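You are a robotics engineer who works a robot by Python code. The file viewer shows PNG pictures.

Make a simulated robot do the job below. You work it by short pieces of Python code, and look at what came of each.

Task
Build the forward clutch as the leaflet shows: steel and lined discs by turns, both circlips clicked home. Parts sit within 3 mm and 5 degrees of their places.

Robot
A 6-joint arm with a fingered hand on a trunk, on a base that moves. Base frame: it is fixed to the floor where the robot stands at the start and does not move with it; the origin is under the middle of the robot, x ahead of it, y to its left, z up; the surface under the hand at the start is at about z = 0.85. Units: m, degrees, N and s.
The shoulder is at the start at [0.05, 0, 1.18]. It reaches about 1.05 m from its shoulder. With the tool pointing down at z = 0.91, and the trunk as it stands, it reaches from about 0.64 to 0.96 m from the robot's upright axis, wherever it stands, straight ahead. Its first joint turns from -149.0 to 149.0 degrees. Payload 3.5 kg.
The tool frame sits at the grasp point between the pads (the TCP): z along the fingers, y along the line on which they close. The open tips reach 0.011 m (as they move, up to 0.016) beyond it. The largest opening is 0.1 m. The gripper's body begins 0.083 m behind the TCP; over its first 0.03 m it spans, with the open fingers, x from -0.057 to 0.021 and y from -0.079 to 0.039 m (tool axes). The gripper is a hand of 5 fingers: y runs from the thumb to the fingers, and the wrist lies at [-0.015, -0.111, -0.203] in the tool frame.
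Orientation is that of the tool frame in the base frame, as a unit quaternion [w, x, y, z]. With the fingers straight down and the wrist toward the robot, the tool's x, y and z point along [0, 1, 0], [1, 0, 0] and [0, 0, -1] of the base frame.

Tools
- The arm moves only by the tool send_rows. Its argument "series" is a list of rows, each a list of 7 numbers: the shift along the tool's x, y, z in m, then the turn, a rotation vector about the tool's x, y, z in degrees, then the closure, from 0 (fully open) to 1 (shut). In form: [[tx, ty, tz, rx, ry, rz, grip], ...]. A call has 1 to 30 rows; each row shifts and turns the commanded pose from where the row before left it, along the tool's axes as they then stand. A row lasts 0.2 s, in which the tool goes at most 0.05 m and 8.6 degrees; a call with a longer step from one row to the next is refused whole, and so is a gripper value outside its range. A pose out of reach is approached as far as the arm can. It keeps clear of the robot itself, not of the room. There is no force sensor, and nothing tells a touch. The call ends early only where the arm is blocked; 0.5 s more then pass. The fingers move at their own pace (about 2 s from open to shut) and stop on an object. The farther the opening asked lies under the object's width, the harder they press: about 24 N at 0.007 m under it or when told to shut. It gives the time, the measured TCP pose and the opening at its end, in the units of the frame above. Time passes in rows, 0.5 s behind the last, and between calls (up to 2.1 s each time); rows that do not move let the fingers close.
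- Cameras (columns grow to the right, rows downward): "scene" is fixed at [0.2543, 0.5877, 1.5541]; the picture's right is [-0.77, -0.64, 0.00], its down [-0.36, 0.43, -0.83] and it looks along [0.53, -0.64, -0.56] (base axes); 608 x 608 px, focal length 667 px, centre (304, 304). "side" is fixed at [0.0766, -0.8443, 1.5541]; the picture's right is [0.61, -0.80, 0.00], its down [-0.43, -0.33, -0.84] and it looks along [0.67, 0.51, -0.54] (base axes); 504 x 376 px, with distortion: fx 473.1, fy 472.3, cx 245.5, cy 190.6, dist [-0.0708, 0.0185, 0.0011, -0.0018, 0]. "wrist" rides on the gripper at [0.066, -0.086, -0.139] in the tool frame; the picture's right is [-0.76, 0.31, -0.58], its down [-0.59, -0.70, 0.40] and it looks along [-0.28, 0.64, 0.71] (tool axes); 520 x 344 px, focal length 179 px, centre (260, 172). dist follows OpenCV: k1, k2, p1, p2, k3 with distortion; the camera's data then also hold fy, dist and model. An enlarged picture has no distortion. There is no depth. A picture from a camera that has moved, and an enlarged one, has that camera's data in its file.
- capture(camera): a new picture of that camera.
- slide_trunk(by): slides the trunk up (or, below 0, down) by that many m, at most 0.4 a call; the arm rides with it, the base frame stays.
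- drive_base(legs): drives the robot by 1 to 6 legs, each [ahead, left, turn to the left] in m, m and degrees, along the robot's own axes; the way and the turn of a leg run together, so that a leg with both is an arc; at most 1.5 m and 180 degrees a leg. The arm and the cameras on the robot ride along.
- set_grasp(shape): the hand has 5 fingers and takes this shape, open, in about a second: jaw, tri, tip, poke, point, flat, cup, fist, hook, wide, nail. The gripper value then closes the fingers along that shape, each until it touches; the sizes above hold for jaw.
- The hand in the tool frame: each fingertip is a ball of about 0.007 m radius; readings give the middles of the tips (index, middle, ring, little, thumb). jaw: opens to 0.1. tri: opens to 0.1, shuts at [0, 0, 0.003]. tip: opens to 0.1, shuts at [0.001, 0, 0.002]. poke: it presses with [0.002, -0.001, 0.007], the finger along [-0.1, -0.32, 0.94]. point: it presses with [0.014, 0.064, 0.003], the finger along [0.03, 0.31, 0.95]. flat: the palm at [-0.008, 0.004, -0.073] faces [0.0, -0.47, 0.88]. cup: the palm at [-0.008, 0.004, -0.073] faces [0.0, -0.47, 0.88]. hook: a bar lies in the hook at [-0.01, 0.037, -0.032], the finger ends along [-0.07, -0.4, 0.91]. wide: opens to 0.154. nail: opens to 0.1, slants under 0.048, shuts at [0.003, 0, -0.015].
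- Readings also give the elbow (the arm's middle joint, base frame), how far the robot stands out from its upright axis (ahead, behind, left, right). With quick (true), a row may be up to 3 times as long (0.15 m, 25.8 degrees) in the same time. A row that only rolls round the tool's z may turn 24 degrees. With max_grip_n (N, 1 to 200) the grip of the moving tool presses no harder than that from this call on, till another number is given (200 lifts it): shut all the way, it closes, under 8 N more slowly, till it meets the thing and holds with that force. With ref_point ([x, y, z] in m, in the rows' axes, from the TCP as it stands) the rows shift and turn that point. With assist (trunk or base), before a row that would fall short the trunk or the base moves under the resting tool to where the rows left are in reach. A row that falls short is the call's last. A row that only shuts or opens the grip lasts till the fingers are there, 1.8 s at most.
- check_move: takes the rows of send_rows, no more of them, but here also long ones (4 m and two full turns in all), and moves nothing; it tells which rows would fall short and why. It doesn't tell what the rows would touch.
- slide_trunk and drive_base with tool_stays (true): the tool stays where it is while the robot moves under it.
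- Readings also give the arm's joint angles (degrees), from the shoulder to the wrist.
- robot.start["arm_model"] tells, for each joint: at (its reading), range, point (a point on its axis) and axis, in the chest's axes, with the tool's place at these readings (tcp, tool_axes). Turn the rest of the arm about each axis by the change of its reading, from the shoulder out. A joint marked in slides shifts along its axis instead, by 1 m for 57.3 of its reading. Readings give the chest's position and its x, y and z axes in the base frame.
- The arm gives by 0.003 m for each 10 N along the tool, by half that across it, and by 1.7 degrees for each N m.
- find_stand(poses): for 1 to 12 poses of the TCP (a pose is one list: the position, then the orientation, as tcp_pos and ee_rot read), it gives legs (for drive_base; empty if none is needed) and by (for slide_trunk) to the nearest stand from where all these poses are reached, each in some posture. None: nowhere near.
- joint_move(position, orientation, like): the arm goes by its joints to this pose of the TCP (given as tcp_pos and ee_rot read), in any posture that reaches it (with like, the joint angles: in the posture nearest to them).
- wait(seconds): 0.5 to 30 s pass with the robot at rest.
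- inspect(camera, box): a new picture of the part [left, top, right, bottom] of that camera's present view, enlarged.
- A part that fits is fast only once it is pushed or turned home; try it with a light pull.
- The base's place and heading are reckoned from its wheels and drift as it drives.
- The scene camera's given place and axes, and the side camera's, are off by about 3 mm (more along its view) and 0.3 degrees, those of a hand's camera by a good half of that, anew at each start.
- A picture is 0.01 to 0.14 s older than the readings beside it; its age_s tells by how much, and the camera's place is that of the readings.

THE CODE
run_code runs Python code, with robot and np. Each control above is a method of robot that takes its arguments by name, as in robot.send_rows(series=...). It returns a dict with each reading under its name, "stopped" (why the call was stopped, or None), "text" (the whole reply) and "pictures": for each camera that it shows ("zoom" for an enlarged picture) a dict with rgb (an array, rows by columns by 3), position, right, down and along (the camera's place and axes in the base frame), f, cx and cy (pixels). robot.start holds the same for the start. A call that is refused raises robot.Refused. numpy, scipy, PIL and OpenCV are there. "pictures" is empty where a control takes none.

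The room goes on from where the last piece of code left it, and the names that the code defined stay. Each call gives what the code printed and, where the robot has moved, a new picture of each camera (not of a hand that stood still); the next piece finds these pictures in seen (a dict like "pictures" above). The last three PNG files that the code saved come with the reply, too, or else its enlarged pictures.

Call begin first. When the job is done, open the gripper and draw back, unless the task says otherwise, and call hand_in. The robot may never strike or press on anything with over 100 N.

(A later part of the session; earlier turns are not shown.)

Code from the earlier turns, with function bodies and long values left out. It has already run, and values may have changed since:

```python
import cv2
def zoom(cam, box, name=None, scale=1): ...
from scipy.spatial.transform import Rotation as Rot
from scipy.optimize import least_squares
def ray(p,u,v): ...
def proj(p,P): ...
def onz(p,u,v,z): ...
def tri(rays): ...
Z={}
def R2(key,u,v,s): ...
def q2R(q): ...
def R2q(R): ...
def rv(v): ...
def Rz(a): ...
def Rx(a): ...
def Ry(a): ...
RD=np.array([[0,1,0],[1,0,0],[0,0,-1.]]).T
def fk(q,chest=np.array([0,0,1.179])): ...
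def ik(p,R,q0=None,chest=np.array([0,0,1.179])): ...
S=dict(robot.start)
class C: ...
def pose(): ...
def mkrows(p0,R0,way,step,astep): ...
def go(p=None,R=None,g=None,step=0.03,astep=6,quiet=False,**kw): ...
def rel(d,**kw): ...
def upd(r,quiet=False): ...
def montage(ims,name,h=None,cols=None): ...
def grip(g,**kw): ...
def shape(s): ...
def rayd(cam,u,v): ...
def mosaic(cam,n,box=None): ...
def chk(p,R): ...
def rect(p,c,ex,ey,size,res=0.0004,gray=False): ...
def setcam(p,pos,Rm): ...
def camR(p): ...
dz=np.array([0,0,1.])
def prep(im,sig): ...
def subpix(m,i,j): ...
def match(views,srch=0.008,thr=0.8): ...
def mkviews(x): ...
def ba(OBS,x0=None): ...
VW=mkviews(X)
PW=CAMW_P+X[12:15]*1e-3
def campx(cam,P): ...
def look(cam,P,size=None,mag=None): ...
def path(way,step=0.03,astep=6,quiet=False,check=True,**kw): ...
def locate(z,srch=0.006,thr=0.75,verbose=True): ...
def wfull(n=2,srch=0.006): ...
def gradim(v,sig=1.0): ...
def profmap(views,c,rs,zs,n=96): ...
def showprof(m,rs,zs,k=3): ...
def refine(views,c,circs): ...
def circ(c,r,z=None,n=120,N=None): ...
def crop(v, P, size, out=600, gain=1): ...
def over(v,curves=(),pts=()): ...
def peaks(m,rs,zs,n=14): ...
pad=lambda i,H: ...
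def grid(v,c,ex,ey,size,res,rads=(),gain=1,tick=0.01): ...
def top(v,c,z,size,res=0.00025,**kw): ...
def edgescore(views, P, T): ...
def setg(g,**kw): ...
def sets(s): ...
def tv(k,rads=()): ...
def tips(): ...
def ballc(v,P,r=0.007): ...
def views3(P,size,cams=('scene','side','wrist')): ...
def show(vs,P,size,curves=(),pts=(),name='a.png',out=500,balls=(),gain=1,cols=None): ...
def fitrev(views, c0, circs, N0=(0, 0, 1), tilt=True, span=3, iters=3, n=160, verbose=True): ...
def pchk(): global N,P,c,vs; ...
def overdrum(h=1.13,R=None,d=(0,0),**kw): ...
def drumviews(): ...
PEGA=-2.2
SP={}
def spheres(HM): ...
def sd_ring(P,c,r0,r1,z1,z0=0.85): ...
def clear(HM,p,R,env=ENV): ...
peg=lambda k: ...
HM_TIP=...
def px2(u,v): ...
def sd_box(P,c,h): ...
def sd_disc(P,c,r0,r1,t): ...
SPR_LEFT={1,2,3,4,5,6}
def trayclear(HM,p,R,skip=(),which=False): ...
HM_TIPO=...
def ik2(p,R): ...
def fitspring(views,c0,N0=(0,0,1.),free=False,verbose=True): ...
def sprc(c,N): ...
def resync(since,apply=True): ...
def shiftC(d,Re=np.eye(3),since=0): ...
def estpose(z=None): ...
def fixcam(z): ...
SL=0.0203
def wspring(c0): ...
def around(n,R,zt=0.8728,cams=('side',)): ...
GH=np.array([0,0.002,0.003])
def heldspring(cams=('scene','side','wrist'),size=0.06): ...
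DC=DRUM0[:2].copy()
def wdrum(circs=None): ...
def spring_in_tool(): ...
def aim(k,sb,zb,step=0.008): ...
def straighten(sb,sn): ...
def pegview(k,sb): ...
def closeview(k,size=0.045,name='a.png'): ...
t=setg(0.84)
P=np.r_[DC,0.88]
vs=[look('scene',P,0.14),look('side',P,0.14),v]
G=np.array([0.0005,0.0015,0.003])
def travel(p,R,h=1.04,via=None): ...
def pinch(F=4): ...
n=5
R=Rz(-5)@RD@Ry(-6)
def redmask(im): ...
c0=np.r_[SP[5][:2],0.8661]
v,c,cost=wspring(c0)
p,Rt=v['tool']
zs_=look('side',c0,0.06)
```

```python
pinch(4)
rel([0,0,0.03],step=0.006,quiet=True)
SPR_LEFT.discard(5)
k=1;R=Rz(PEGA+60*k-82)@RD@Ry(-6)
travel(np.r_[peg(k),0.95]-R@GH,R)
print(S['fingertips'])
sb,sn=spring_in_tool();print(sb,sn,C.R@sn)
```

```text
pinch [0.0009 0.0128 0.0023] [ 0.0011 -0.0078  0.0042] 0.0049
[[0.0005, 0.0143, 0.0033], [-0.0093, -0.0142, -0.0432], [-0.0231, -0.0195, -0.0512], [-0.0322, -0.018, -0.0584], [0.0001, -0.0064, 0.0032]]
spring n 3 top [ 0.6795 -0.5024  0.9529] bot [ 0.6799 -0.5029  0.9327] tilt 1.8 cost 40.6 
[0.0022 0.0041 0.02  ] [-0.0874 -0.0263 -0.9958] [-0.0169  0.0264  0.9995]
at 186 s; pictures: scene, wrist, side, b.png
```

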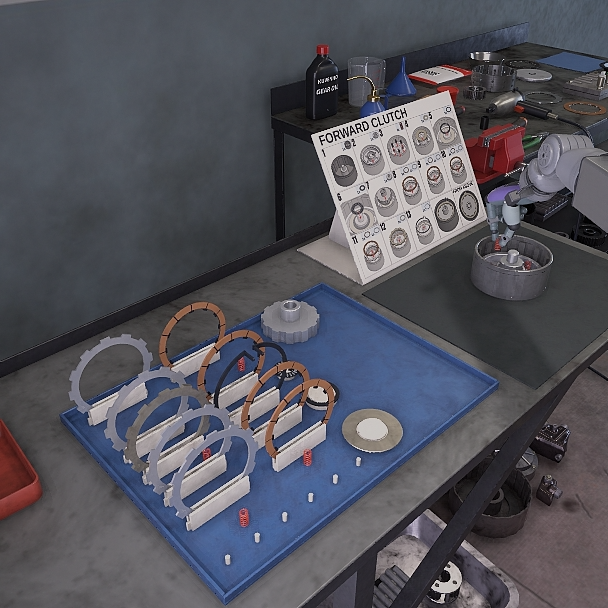

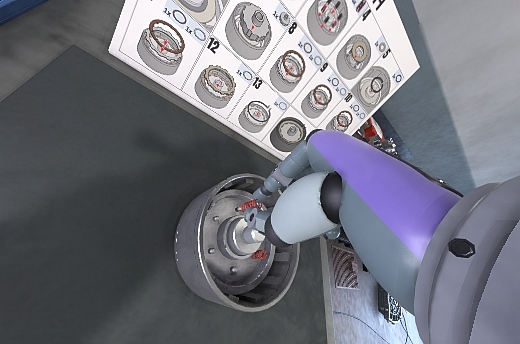

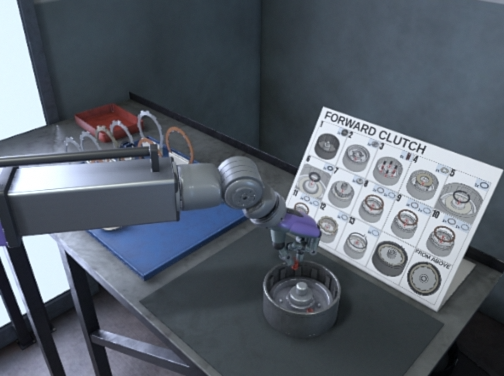

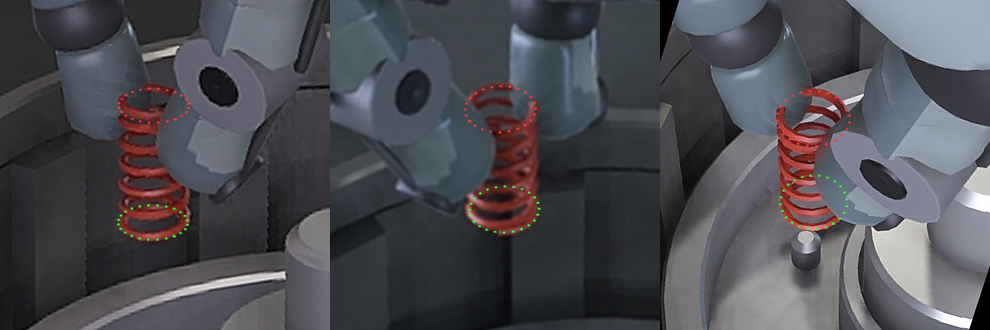

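```python
def hull(v,c0,size=0.04):
    c=crop(v,c0,size,int(size/0.00015));m=redmask(c['rgb'])
    mm=cv2.dilate(m.astype(np.uint8),np.ones((13,13),np.uint8));n,lab,st,ce=cv2.connectedComponentsWithStats(mm)
    k=1+np.argmax(st[1:,4]);yy,xx=np.nonzero(m&(lab==k))
    th=np.arange(32)*2*np.pi/32;dirs=np.stack([np.cos(th),np.sin(th)],1)
    return c,dirs,np.percentile(np.stack([xx,yy],1)@dirs.T+0.5*dirs.sum(1),99.8,axis=0)
def wristupd(v,sb,sn):
    p,R=v['tool'];c0=p+R@(sb+sn*SL/2);z=setcam(look('wrist',c0,0.045),v['position'],camR(v))
    c,dirs,h=hull(z,c0)
    def mk(x):
        n=sn+np.array([x[3],x[4],0])/SL/1000;n/=np.linalg.norm(n);top_=sb+sn*SL*0.83+x[:3]*1e-3
        return top_-n*SL*0.83,n
    def f(x):
        b,n=mk(x);e=((proj(c,np.vstack(sprc(p+R@(b+n*SL/2),R@n)))@dirs.T).max(0)-h)*0.15/0.25
        return np.r_[np.where(e>0,np.sqrt(np.log1p(e*e)),np.sign(e)*np.sqrt(4*np.log1p(e*e/4)))*0.5,x/np.array([.25,1.5,.5,.4,.4])]
    s=least_squares(f,np.zeros(5)+1e-3);return mk(s.x)+(s.x,)
def insert(k):
    global sb,sn
    straighten(sb,sn)
    aim(k,sb,0.8795)
    sb0,sn0=sb,sn
    v=wdrum();_,_,x0=wristupd(v,sb0,sn0)
    for it in range(2):
        sb,sn,x=wristupd(v,sb0,sn0);p,R=v['tool'];d=np.r_[peg(k),0.8772]-(p+R@sb)
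        print('upd',np.round(x,2),'to go',np.round(d*1000,2),S['fingertips'][0],S['fingertips'][4])
        if it==1 and np.linalg.norm(d[:2])<0.0007: break
        rel(d*[0.8,0.8,1],step=0.004,quiet=True);v=wdrum()
    closeview(k)
insert(k)
```

```text
foot [ 0.6805 -0.5018  0.9328] to go mm [ -1.9825   0.0706 -53.2814] tool-cmd [-0.1602  0.3679 -0.0403]
upd [-0.   -0.49  0.14  0.12 -0.13] to go [ 0.07 -0.45 -0.86] [0.0015, 0.0127, 0.003] [0.0001, -0.008, 0.004]
upd [-0.08 -0.83 -0.    0.13 -0.12] to go [1.05 0.96 0.74] [0.0015, 0.0127, 0.003] [0.0001, -0.008, 0.004]
model foot-peg mm [-0.1751  0.1554  3.4645] [0.0015, 0.0127, 0.003] [0.0001, -0.008, 0.004]
at 189 s; pictures: scene, wrist, side, a.png
```

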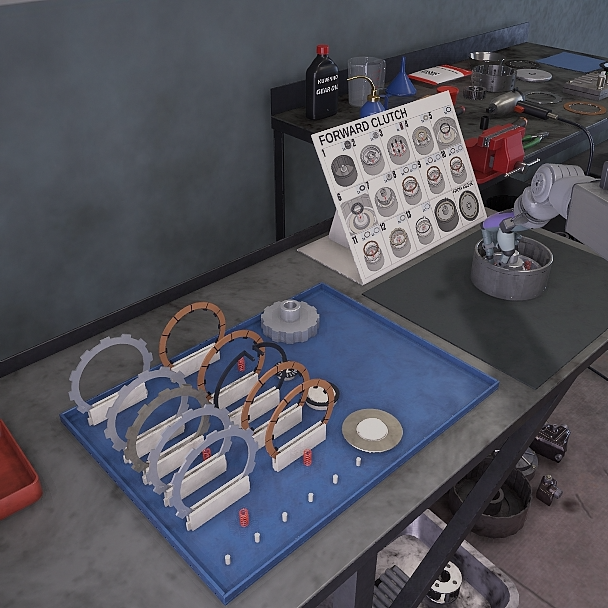

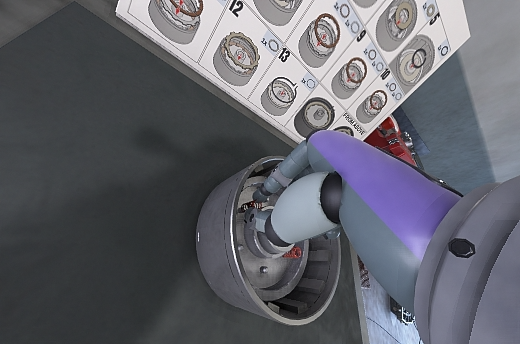

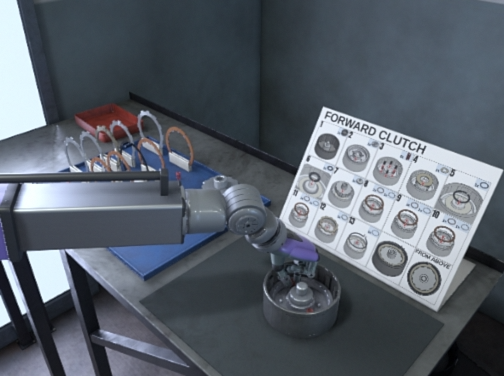

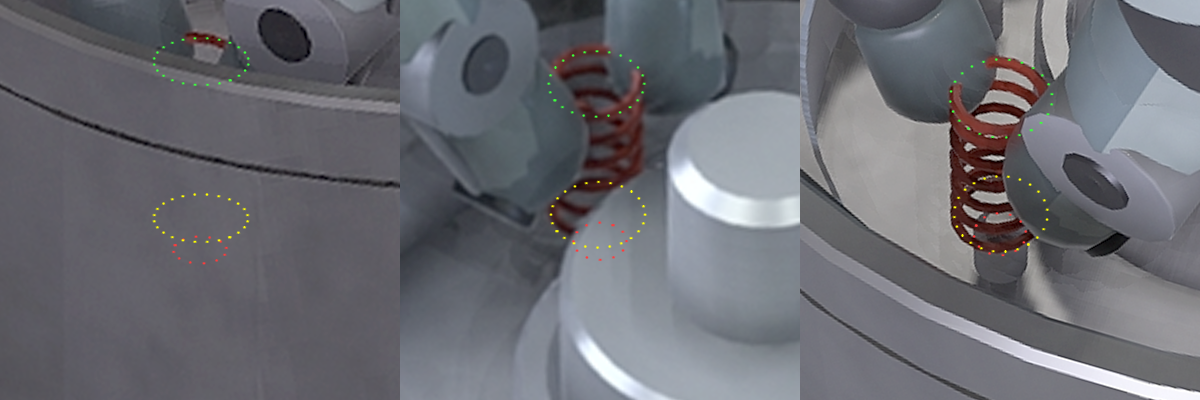

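```python
rel([0,0,-0.008],step=0.002)
closeview(k)
p,R=estpose();print(clear(HM_TIP,p,R))
```

```text
t 190.5 p [ 0.6743 -0.4994  0.8911] err mm [-1.7  1.3 -0.6] rot err [ 0.19 -0.14 -0.06] gap 0.0054 q [40.7, 83.3, 0.0, 12.7, 7.6, -48.1, -21.3] 
model foot-peg mm [-0.1513  0.2797 -4.0466] [0.0015, 0.0127, 0.003] [0.0002, -0.0081, 0.0026]
5.139842793691925
at 191 s; pictures: scene, wrist, side, a.png
```

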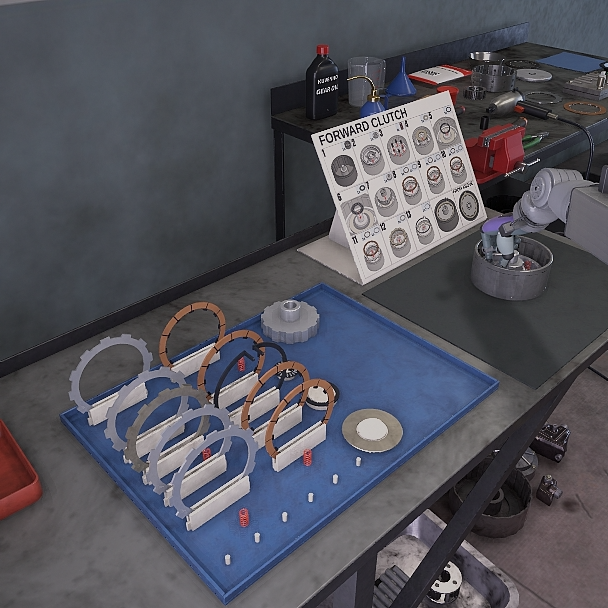

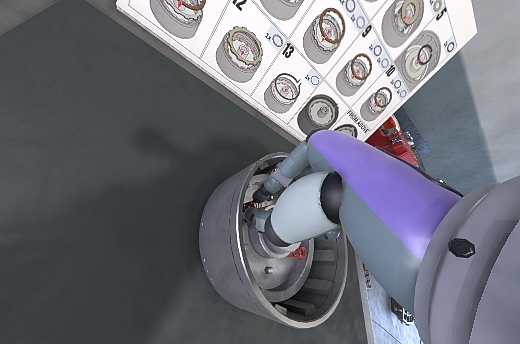

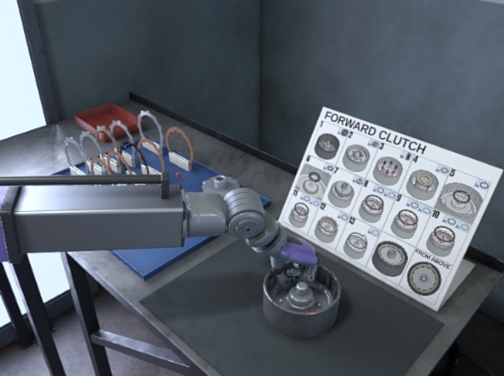

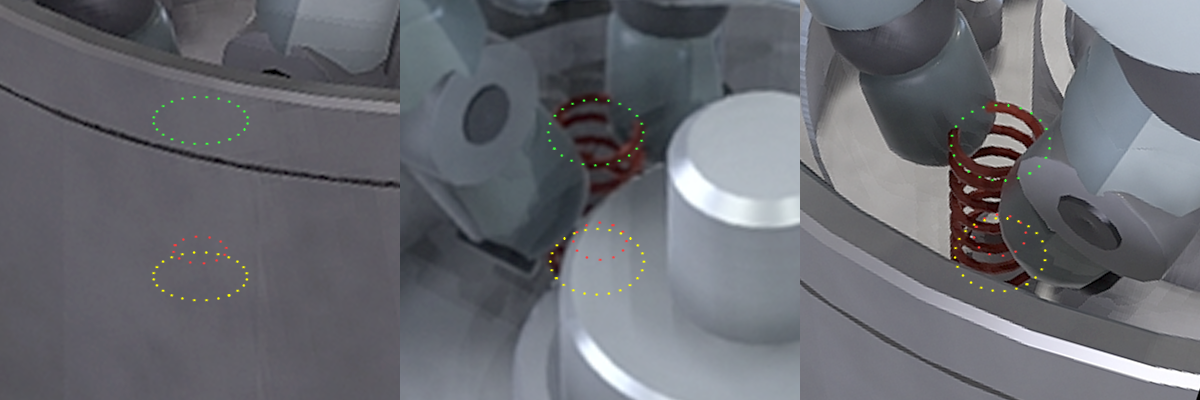

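```python
def release(dz_=0.001):
    rel([0,0,-dz_],quiet=True)
    t=setg(0.8);rel([0,0,0.03],step=0.005,quiet=True);rel([0,0,0.03],step=0.015,quiet=True)
    v=wdrum();P=np.r_[DC,0.88]
    vs=[look('scene',P,0.14),look('side',P,0.14),v]
    show(vs,P,0.13,[circ(peg(j),0.003,0.8735,n=12) for j in range(6)],out=400,gain=1.4)
release()
print(S['fingertips'])
for n in [4,1,3]:
  for tl in [-14,-6,0,6]:
    res=[]
    for yaw in range(-150,90,5):
        R=Rz(yaw)@RD@Ry(tl);p=np.r_[SP[n][:2],0.8728]-R@G
        w_=min((trayclear(HM_TIPO,p+[0,0,h],R,skip=(n,),which=True) for h in np.arange(0,0.125,0.01)),key=lambda a:a[1])
        res.append((float(w_[1]),yaw,w_[0],p,R))
    res.sort(key=lambda r:-r[0]);print(n,tl,[(r[:3],ik2(*r[3:])) for r in res[:3] if r[0]>-3])
# placement clearance for upright and positive leans with the fingers curled as now
HM_C=[HM_TIP[0],[(-15,28,-80,9),(-12,29,-31.6,8),(-10,-1,-39,7.5),(-9,-14,-43,7)],[(-35,22,-82,9),(-30,20,-35,8),(-26,-7,-45,7.5),(-23,-19,-51,7)],[(-52,12,-88,9),(-45,15,-45,8),(-38,-5,-52,7.5),(-32,-18,-58,7)],HM_TIP[4]]
for a in [75,90,105,255,270,285,300]:
    print(a,[float(round(clear(HM_C,np.r_[peg(0),0.8875]-(Rz(PEGA+a)@RD@Ry(tl))@GH,Rz(PEGA+a)@RD@Ry(tl)),1)) for tl in [-14,-6,0,4,8,12]])
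```

```text
[[0.0005, 0.017, 0.0033], [-0.0088, -0.0121, -0.0324], [-0.023, -0.0171, -0.041], [-0.033, -0.0154, -0.0485], [-0.0005, -0.0174, 0.003]]
4 -14 [((6.5, -80, 'L4'), ([-8, 83, 0, 19, -38, -86, 85], 1.54)), ((5.7, -85, 'L4'), ([-8, 83, 0, 19, -37, -87, 89], 1.93)), ((4.1, -75, 'L3'), ([-8, 83, 0, 19, -38, -85, 81], 1.15))]
4 -6 [((3.8, 40, 'L4'), ([5, 82, 0, 15, 27, -54, -58], 0.0)), ((3.6, 35, 'L3'), ([5, 82, 0, 15, 24, -52, -52], 0.0)), ((1.9, -85, 'L3'), ([-8, 83, 0, 19, -37, -87, 93], 0.79))]
4 0 [((6.2, 30, 'L4'), ([5, 82, 0, 15, 26, -54, -46], 0.0)), ((4.7, 35, 'L4'), ([6, 82, 0, 15, 28, -56, -51], 0.0)), ((4.5, 25, 'L3'), ([5, 82, 0, 15, 23, -51, -39], 0.0))]
4 6 [((6.8, 20, 'L3'), ([6, 82, 0, 15, 25, -52, -34], 0.0)), ((6.2, 25, 'L4'), ([6, 82, 0, 15, 28, -55, -40], 0.0)), ((4.5, 30, 'L4'), ([7, 82, 0, 16, 30, -58, -46], 0.0))]
1 -14 [((1.0, 15, 'S1'), ([-24, 79, 0, 4, -24, -46, 16], 0.0)), ((0.5, 10, 'S1'), ([-25, 79, 0, 4, -27, -48, 23], 0.0)), ((0.3, 20, 'S1'), ([-23, 79, 0, 4, -19, -43, 8], 0.0))]
1 -6 [((4.6, -90, 'S1'), ([-28, 82, 0, 13, -30, -104, 114], 0.0)), ((3.6, -85, 'S1'), ([-28, 82, 0, 12, -32, -101, 111], 0.0)), ((2.6, -95, 'S1'), ([-28, 82, 0, 13, -29, -106, 118], 0.0))]
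1 0 [((11.8, -100, 'floor'), ([-28, 82, 0, 13, -29, -105, 126], 0.0)), ((11.8, -95, 'floor'), ([-29, 82, 0, 12, -31, -102, 122], 0.0)), ((11.8, -90, 'floor'), ([-29, 82, 0, 12, -32, -100, 119], 0.0))]
1 6 [((11.8, -120, 'floor'), ([-28, 82, 0, 14, -25, -110, 147], 0.0)), ((11.8, -115, 'floor'), ([-28, 82, 0, 13, -27, -108, 143], 0.0)), ((11.8, -110, 'floor'), ([-29, 82, 0, 13, -29, -106, 139], 0.0))]
3 -14 []
3 -6 []
3 0 []
3 6 [((5.5, -95, 'L1'), ([-19, 80, 0, 8, -36, -92, 119], 0.0)), ((5.3, -100, 'L1'), ([-19, 81, 0, 9, -35, -95, 122], 0.0)), ((3.4, -105, 'rackL1'), ([-19, 81, 0, 10, -33, -98, 126], 0.0))]
75 [3.3, 0.2, -2.7, -4.7, -5.0, -6.7]
90 [5.2, 0.4, -2.7, -4.9, -6.2, -5.4]
105 [1.2, 0.3, -2.6, -4.9, -7.2, -7.7]
255 [-5.5, -2.9, -2.7, -4.9, -7.2, -9.8]
270 [-0.4, 2.5, 0.9, -1.5, -3.6, -6.1]
285 [1.2, 3.3, 3.2, 1.8, -0.5, -2.5]
300 [-0.8, -0.5, -0.6, -0.6, -0.6, -1.1]
at 195 s; pictures: scene, wrist, side, a.png
```

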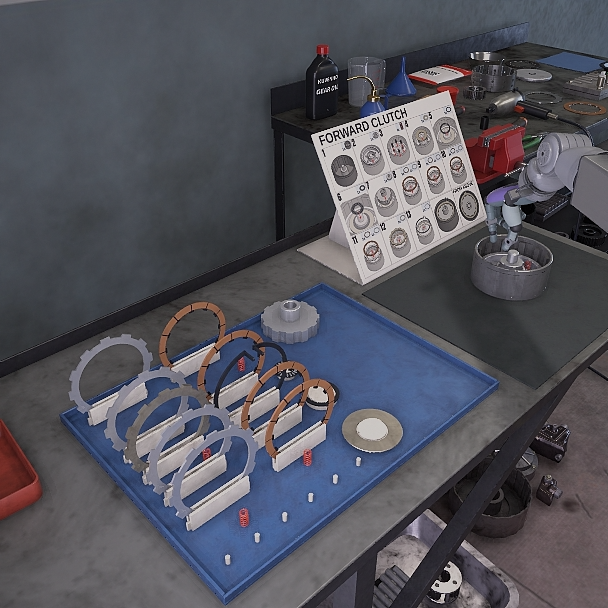

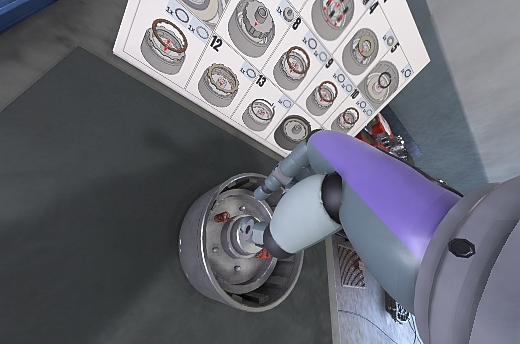

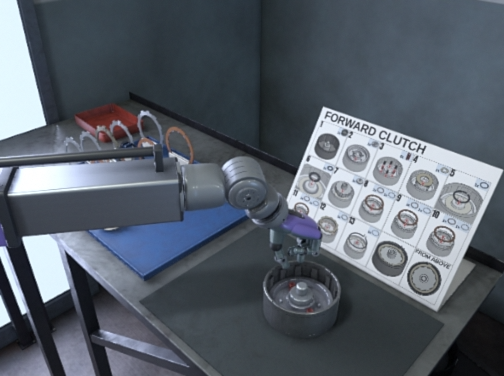

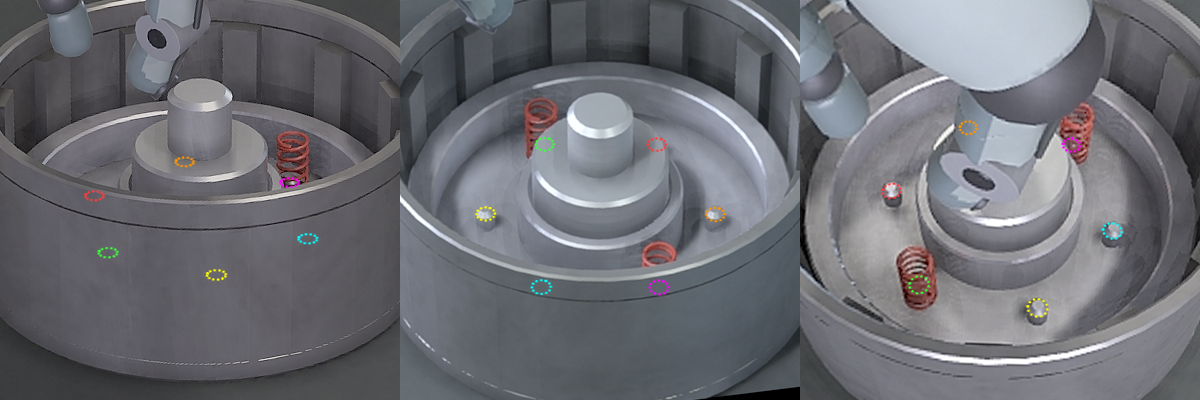

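```python
n=4;R=Rz(33)@RD@Ry(-3)
print([trayclear(HM_TIPO,np.r_[SP[n][:2],0.8728+h]-R@G,R,skip=(n,),which=True) for h in np.arange(0,0.125,0.02)])
setg(0.78)
travel(np.r_[SP[n][:2],0.93]-R@G,R)
P=np.r_[SP[n][:2],0.93]
show([look(c,P,0.2) for c in ['scene','side','wrist']],P,0.17,out=450)
```

```text
[('L3', np.float64(6.1)), ('L4', np.float64(7.5)), ('L4', np.float64(9.2)), ('L4', np.float64(14.0)), ('L4', np.float64(21.6)), ('L3', np.float64(31.2)), ('L4', np.float64(38.6))]
at 202 s; pictures: scene, wrist, side, a.png
```

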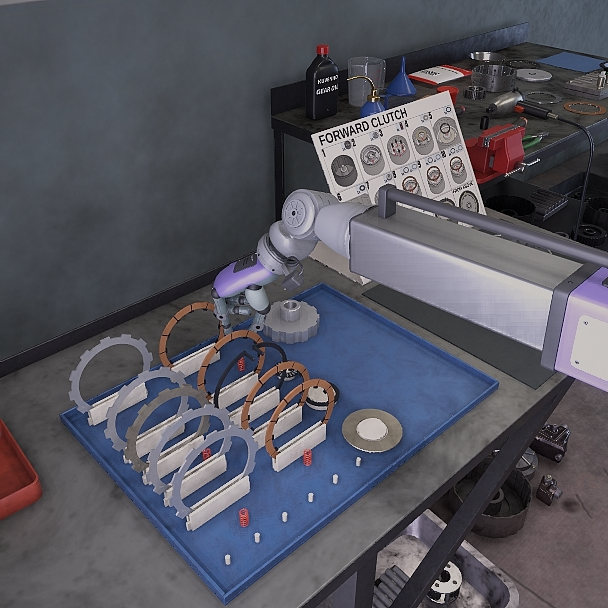

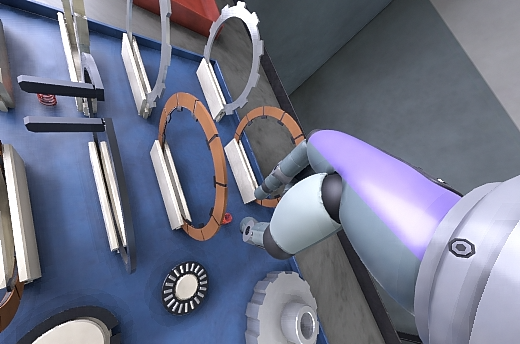

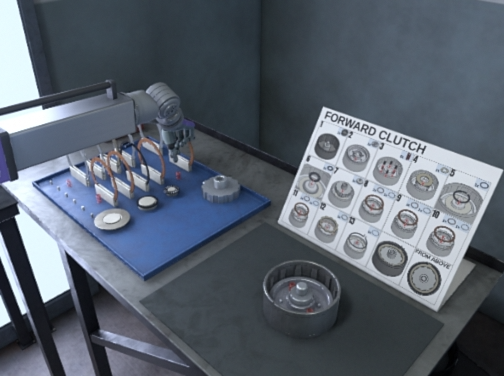

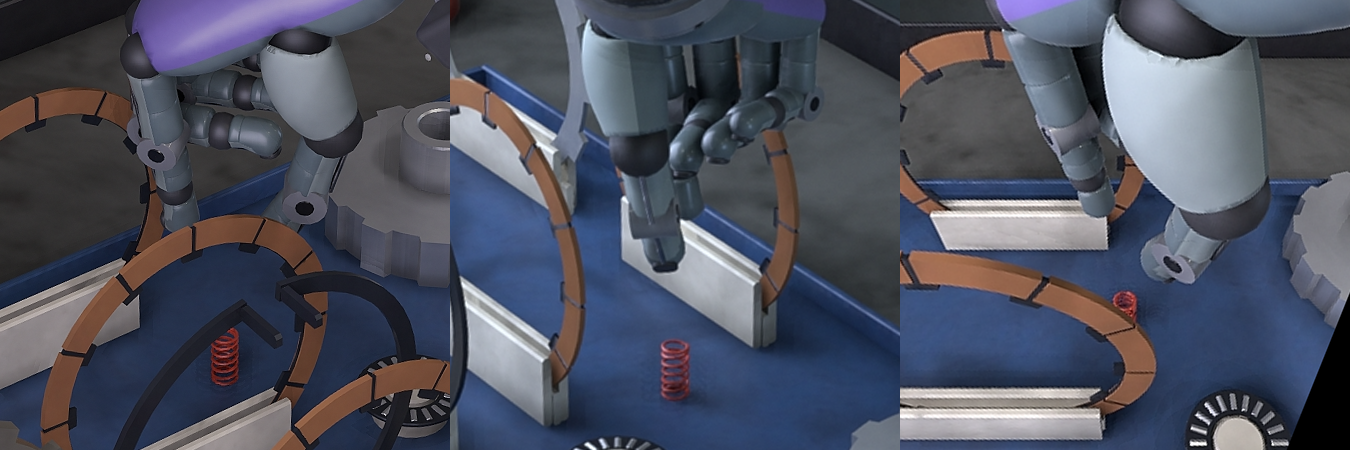

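```python
go(np.r_[SP[n][:2],0.893]-R@G,R,step=0.01)
P=C.p+C.R@PW-[0,0,0.02];print(P)
show([look(c,P,0.16) for c in ['scene','side']],P,0.14,out=450)
```

```text
t 203.4 p [0.8697 0.0002 0.8954] err mm [ 0.4  0.3 -0.6] rot err [ 0.21  0.01 -0.54] gap 0.0204 q [5.1, 83.8, 0.0, 14.6, 24.7, -54.2, -48.0] 
[0.7577 0.015  1.0103]
at 203 s; pictures: scene, wrist, side, a.png
```

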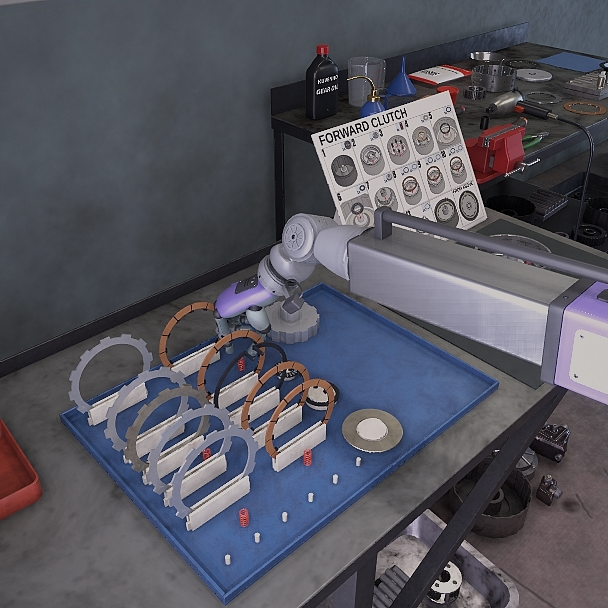

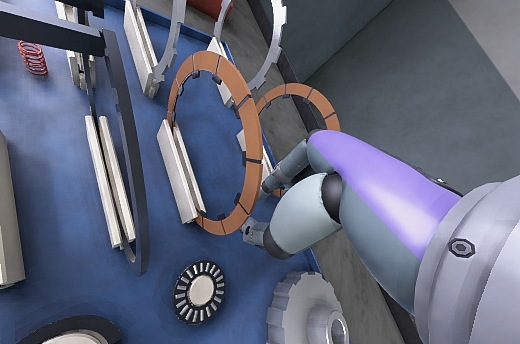

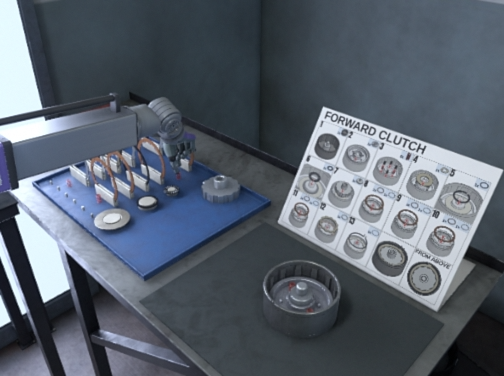

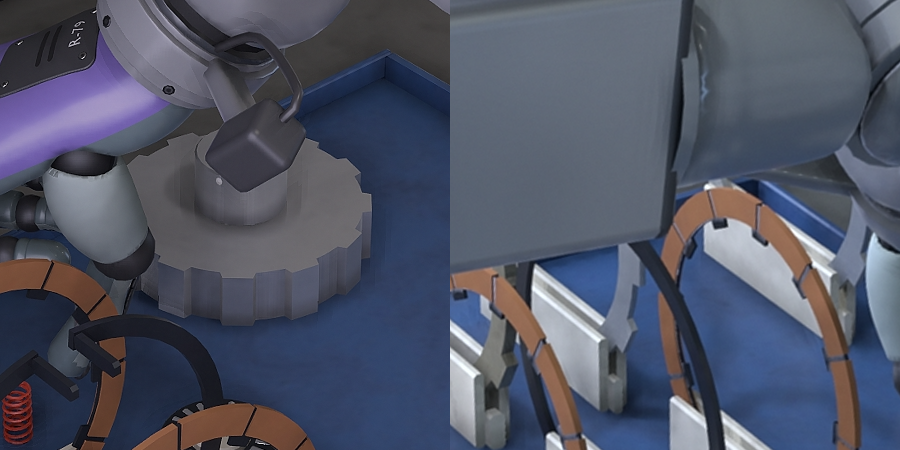

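```python
c0=np.r_[SP[n][:2],0.8661]
c,N=fitspring([look('side',c0,0.05),look('scene',c0,0.05)],c0);print(SP[n])
p,Rt=estpose();print((p-C.p)*1000)
go(np.r_[c[:2],0.8728]-R@G-(p-C.p),R,step=0.005)
p,Rt=estpose()
vs=[look(k_,c0,0.06) for k_ in ['scene','side','wrist']]
show(vs,c0+[0,0,0.006],0.055,sprc(c,dz),balls=(p+np.array([[0.0005,0.018,0.003],[0,-0.0185,0.003]])@Rt.T),out=450);print(Rt.T@(np.r_[c[:2],0.8728]-p)*1000,S['fingertips'])
```

```text
spring n 2 top [0.87   0.001  0.8765] bot [0.8706 0.0009 0.8562] tilt 1.6 cost 48.3 
[0.8704 0.001  0.8763]
[ 0.007   0.1661 -0.1686]
t 204.7 p [0.87   0.0013 0.8758] err mm [ 0.8  1.6 -0.2] rot err [ 0.16 -0.09 -0.38] gap 0.0204 q [5.1, 82.3, 0.0, 14.7, 25.1, -52.8, -48.7] 
[0.437  1.1507 3.2649] [[-0.0002, 0.0182, 0.0041], [-0.0088, -0.0121, -0.0324], [-0.023, -0.0171, -0.041], [-0.033, -0.0154, -0.0485], [-0.0004, -0.0196, 0.0028]]
at 205 s; pictures: scene, wrist, side, a.png
```

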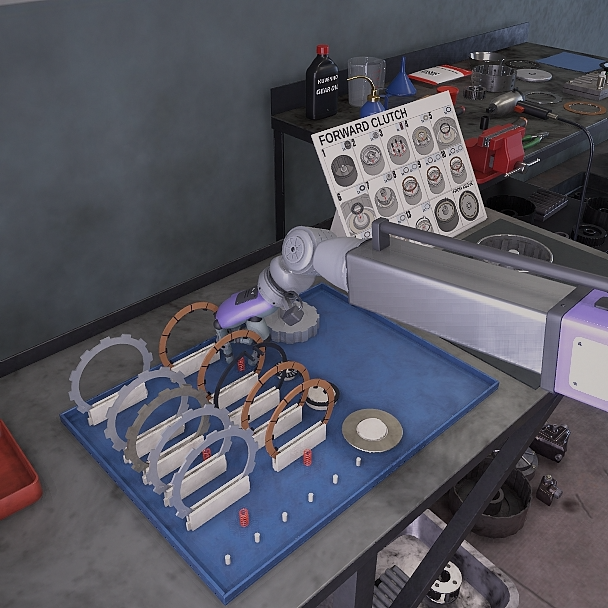

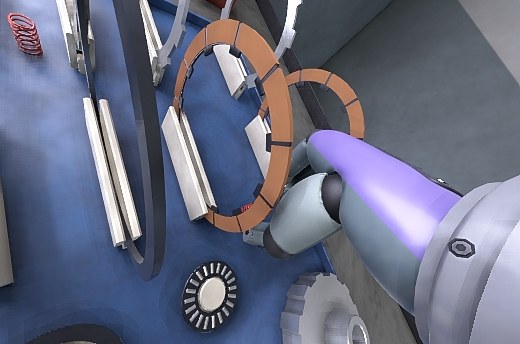

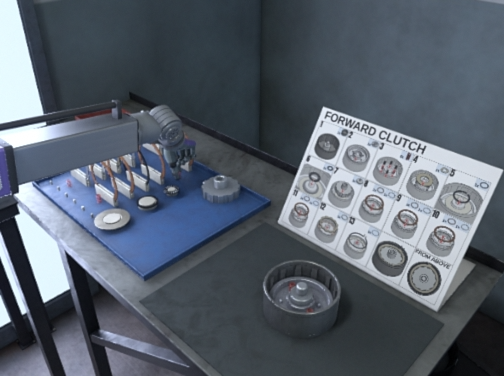

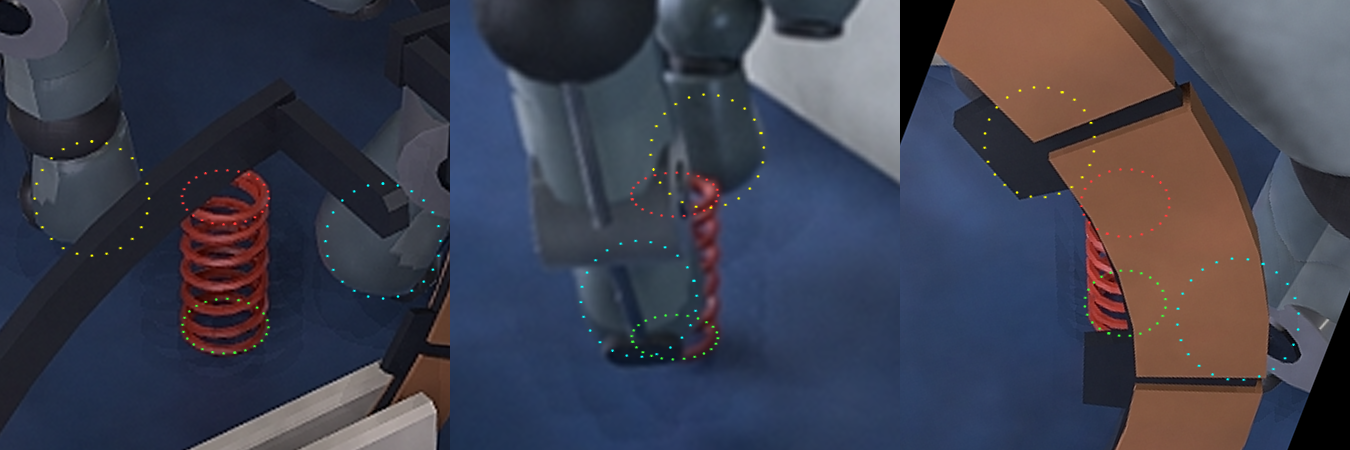

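```python
def pinch(F=6,g=0.95):
    t=setg(g,max_grip_n=F);t=setg(g);print('pinch',t[0],t[4],S['finger_gap'])
pinch()
rel([0,0,0.02],step=0.005,quiet=True);print(S['fingertips'][0],S['fingertips'][4])
cc=np.r_[SP[n][:2],0.886];cs,_=fitspring([look('side',cc,0.05),look('scene',cc,0.05)],cc)
if cs[2]>0.88:
    SPR_LEFT.discard(4)
    go([C.p[0],C.p[1],1.04],step=0.015,quiet=True)
    k=0;R=Rz(PEGA+60*k-80)@RD@Ry(-3)
    travel(np.r_[peg(k),0.95]-R@GH,R)
    print(S['fingertips'])
    sb,sn=spring_in_tool();print(sb,sn,C.R@sn)
```

```text
pinch [0.0011 0.0129 0.0028] [ 0.     -0.0093  0.0016] 0.0153
[0.0011, 0.0129, 0.0028] [0.0, -0.0081, 0.0024]
spring n 2 top [0.8722 0.0014 0.8966] bot [0.8713 0.0004 0.8764] tilt 3.9 cost 117.6 
[[0.0011, 0.015, 0.0032], [-0.008, -0.0164, -0.0489], [-0.0229, -0.021, -0.0557], [-0.0321, -0.0171, -0.0628], [0.0, -0.0081, 0.0024]]
spring n 3 top [ 0.6963 -0.5365  0.9512] bot [ 0.6961 -0.536   0.9309] tilt 1.7 cost 113.5 
[0.0006 0.0027 0.0216] [-0.0442  0.031  -0.9985] [ 0.0122 -0.0296  0.9995]
at 217 s; pictures: scene, wrist, side, b.png
```

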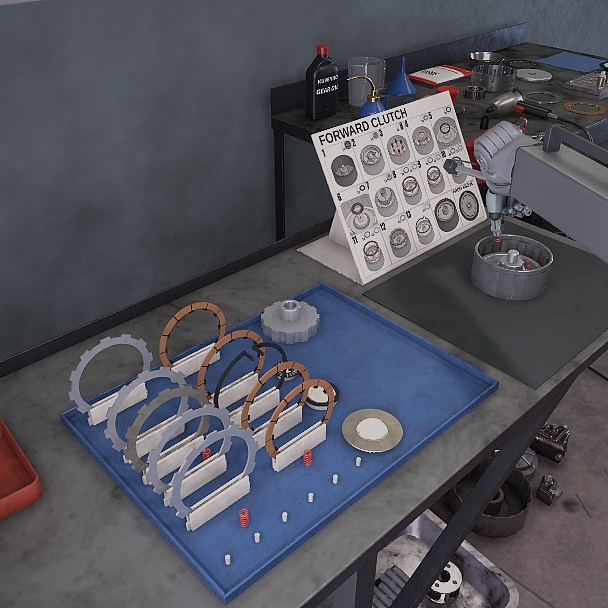

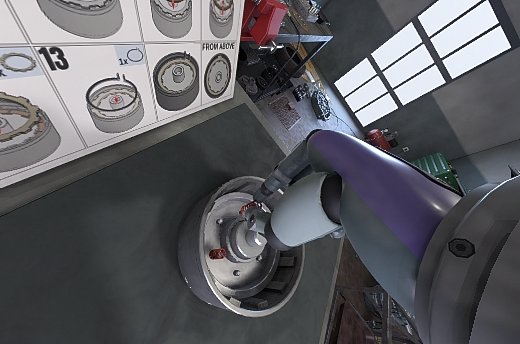

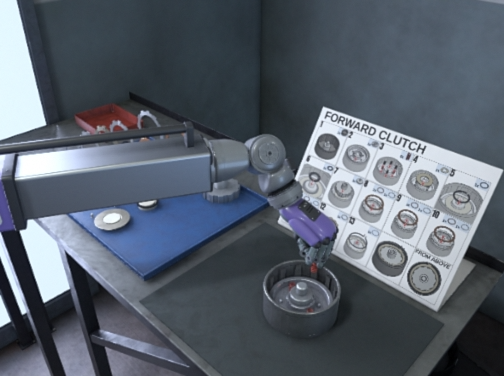

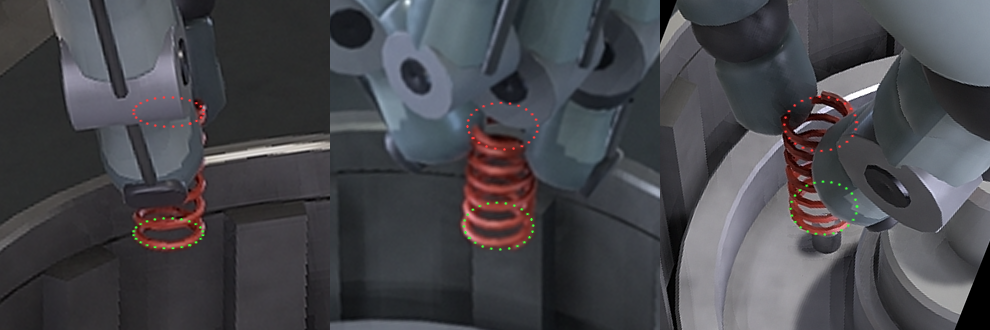

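```python
insert(k)
```

```text
foot [ 0.6962 -0.5354  0.9305] to go mm [ -0.2483   0.4414 -50.9959] tool-cmd [ 0.5642  0.2529 -0.88  ]
upd [-0.03  0.01  0.02 -0.01 -0.16] to go [ 1.12  0.83 -1.21] [0.0011, 0.015, 0.0032] [0.0, -0.0081, 0.0024]
upd [ 0.1   0.1   0.19 -0.16 -0.11] to go [-0.06 -0.22  0.14] [0.0011, 0.015, 0.0032] [0.0009, -0.0081, 0.0016]
model foot-peg mm [0.0822 0.2122 2.7647] [0.0011, 0.015, 0.0032] [0.0009, -0.0081, 0.0016]
at 220 s; pictures: scene, wrist, side, a.png
```

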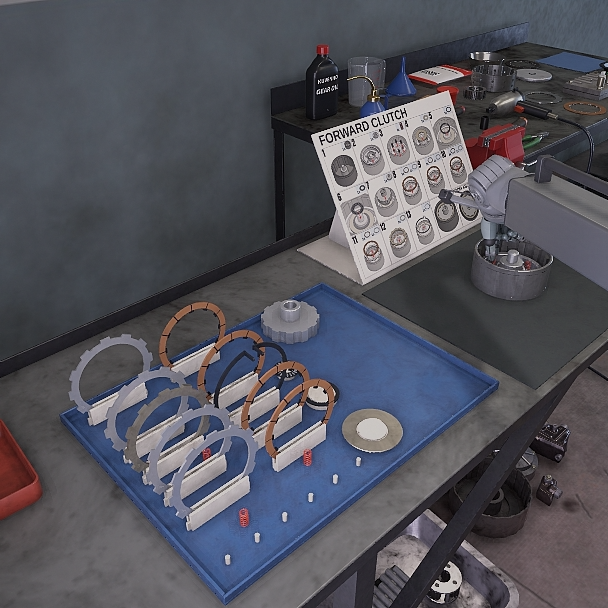

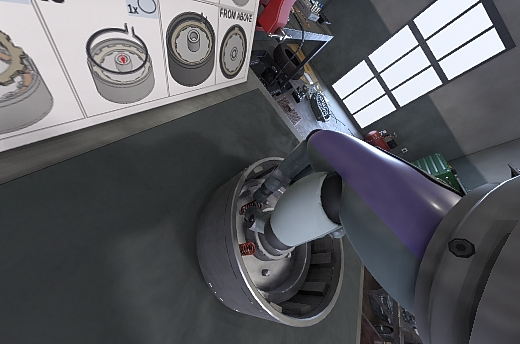

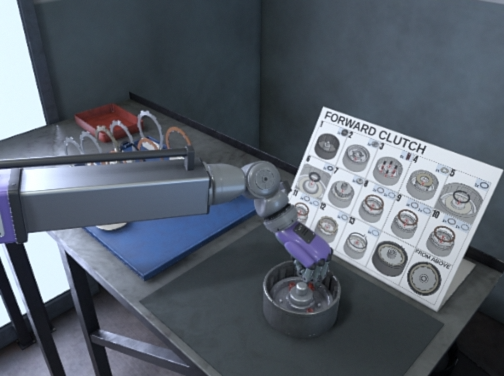

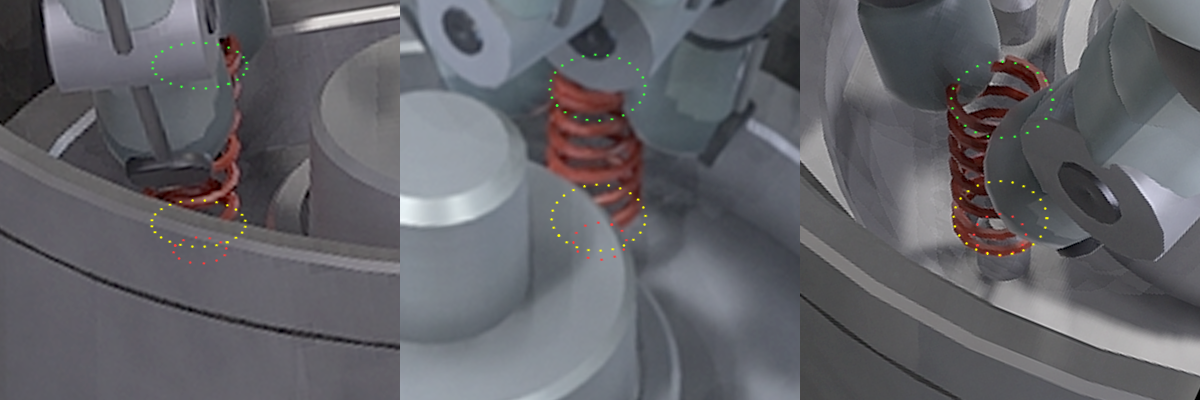

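```python
rel([-0.0005,-0.0003,-0.001],quiet=True)
rel([0,0,-0.007],step=0.002)
closeview(k)
p,R=estpose();print(clear(HM_TIP,p,R))
```

```text
t 221.1 p [ 0.6948 -0.53    0.8904] err mm [-0.9  1.5 -2.3] rot err [ 0.11  0.   -0.18] gap 0.0152 q [33.7, 83.3, 0.0, 15.7, -34.0, -61.7, 58.6] 
model foot-peg mm [ 0.3871  0.2935 -4.8355] [0.0011, 0.015, 0.0032] [0.0009, -0.0081, 0.0016]
4.323557050198301
at 221 s; pictures: scene, wrist, side, a.png
```

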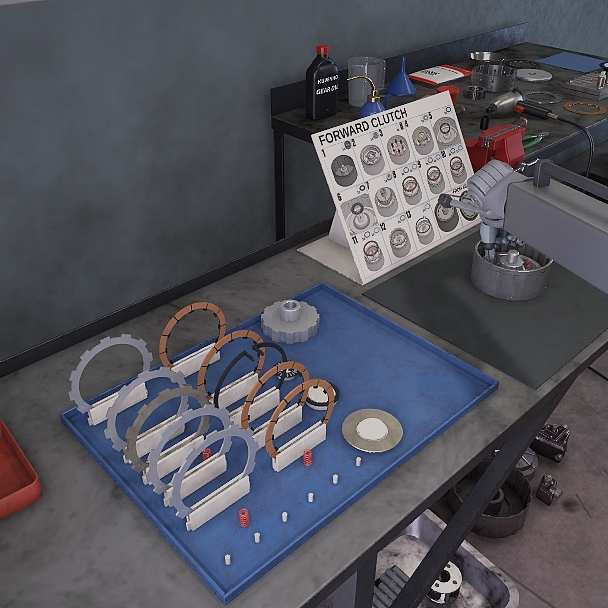

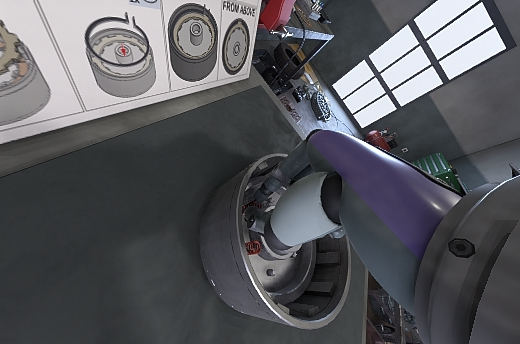

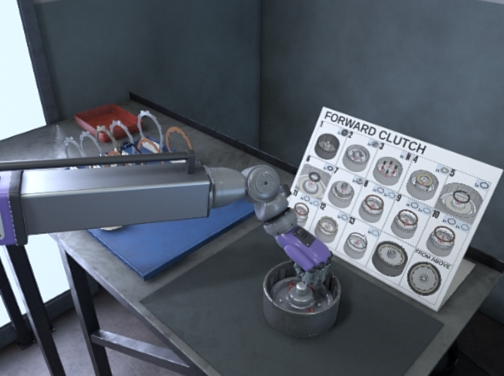

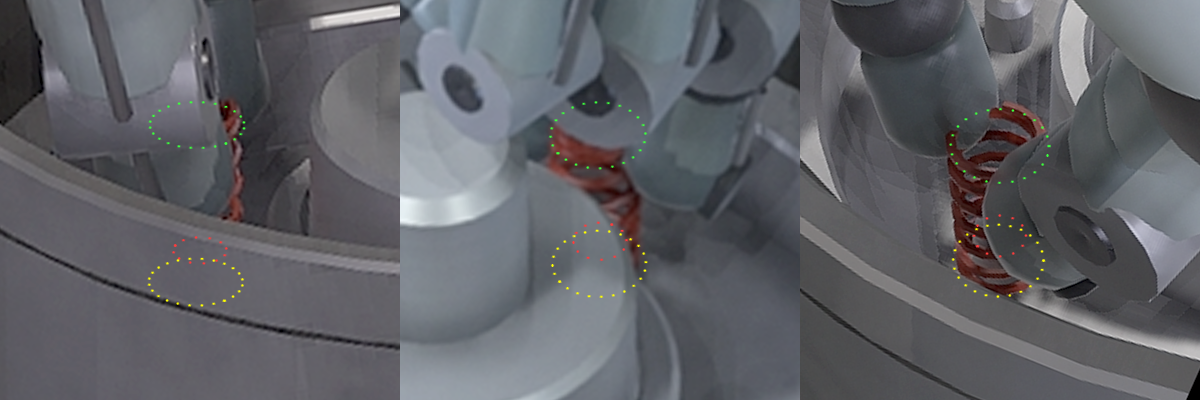

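```python
release(0.0005)
travel(np.r_[SP[1][:2],1.04],Rz(-50)@RD)
def feas(way):
    rows,_=mkrows(C.p,C.R,[(np.array(p),R,C.g) for p,R in way],0.1,15)
    c=robot.check_move(series=rows);return c.get('would fall short','ok')
for n,yaw,tl in [(1,-90,-3),(1,-85,-3),(1,-95,0),(3,-97,8),(3,-97,14),(6,-100,4)]:
    R=Rz(yaw)@RD@Ry(tl);p=np.r_[SP[n][:2],0.8728]-R@G
    print(n,yaw,tl,feas([(np.r_[p[:2],1.04],R),(p,R)]))
```

```text
1 -90 -3 ok
1 -85 -3 ok
1 -95 0 ok
3 -97 8 ok
3 -97 14 ok
6 -100 4 ok
at 231 s; pictures: scene, wrist, side, a.png
```

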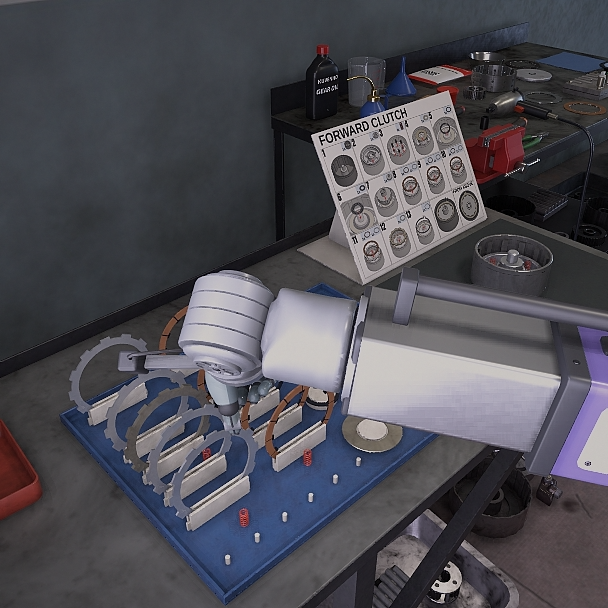

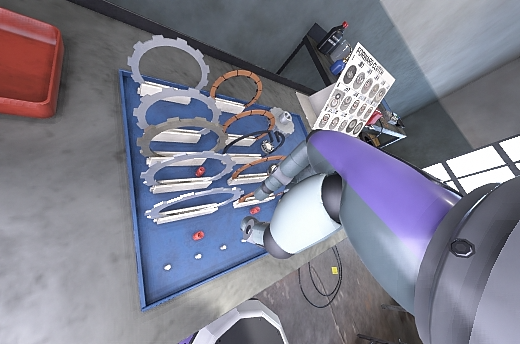

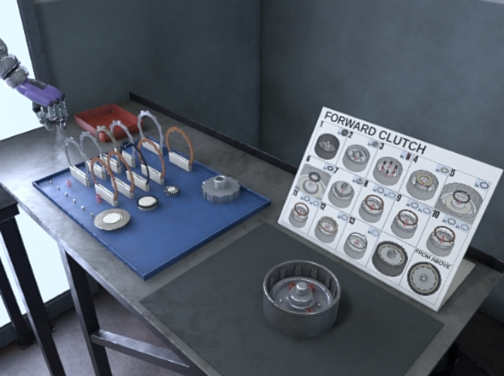

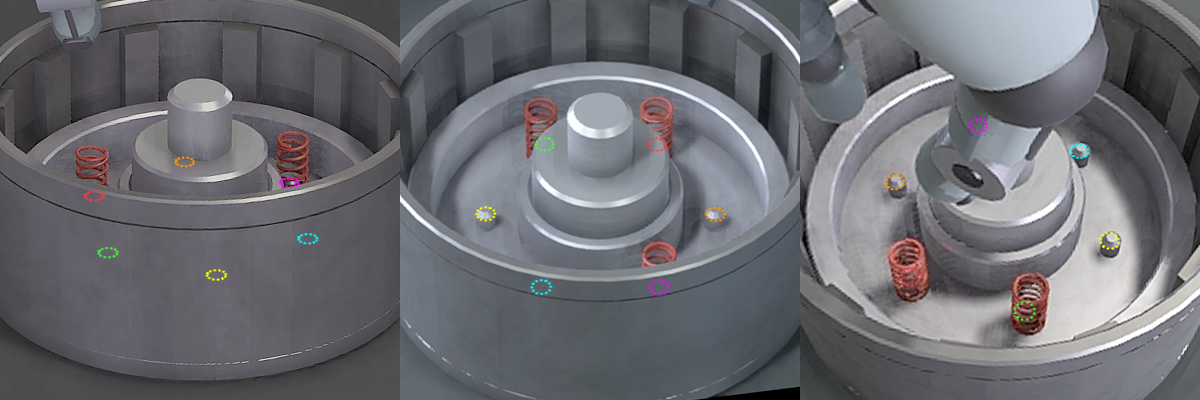

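```python
n=1;R=Rz(-92)@RD@Ry(-2)
print([trayclear(HM_TIPO,np.r_[SP[n][:2],0.872+h]-R@G,R,skip=(n,),which=True) for h in np.arange(0,0.125,0.02)])
setg(0.78)
travel(np.r_[SP[n][:2],0.90]-R@G,R)
around(n,R,zt=0.8722,cams=('scene','side'))
```

```text
[('floor', np.float64(11.0)), ('S1', np.float64(11.7)), ('S1', np.float64(14.9)), ('S1', np.float64(19.3)), ('S1', np.float64(22.7)), ('S1', np.float64(26.4)), ('S1', np.float64(29.8))]
spring - pinch mm [-2.0835  0.7163] dz -1.1814632087608912 cost 70.3
in tool mm [-0.2294  1.579   3.8891] cost 78.6 [-0.0003, 0.0175, 0.004] [-0.0004, -0.0177, 0.0024]
at 238 s; pictures: scene, wrist, side, a.png
```

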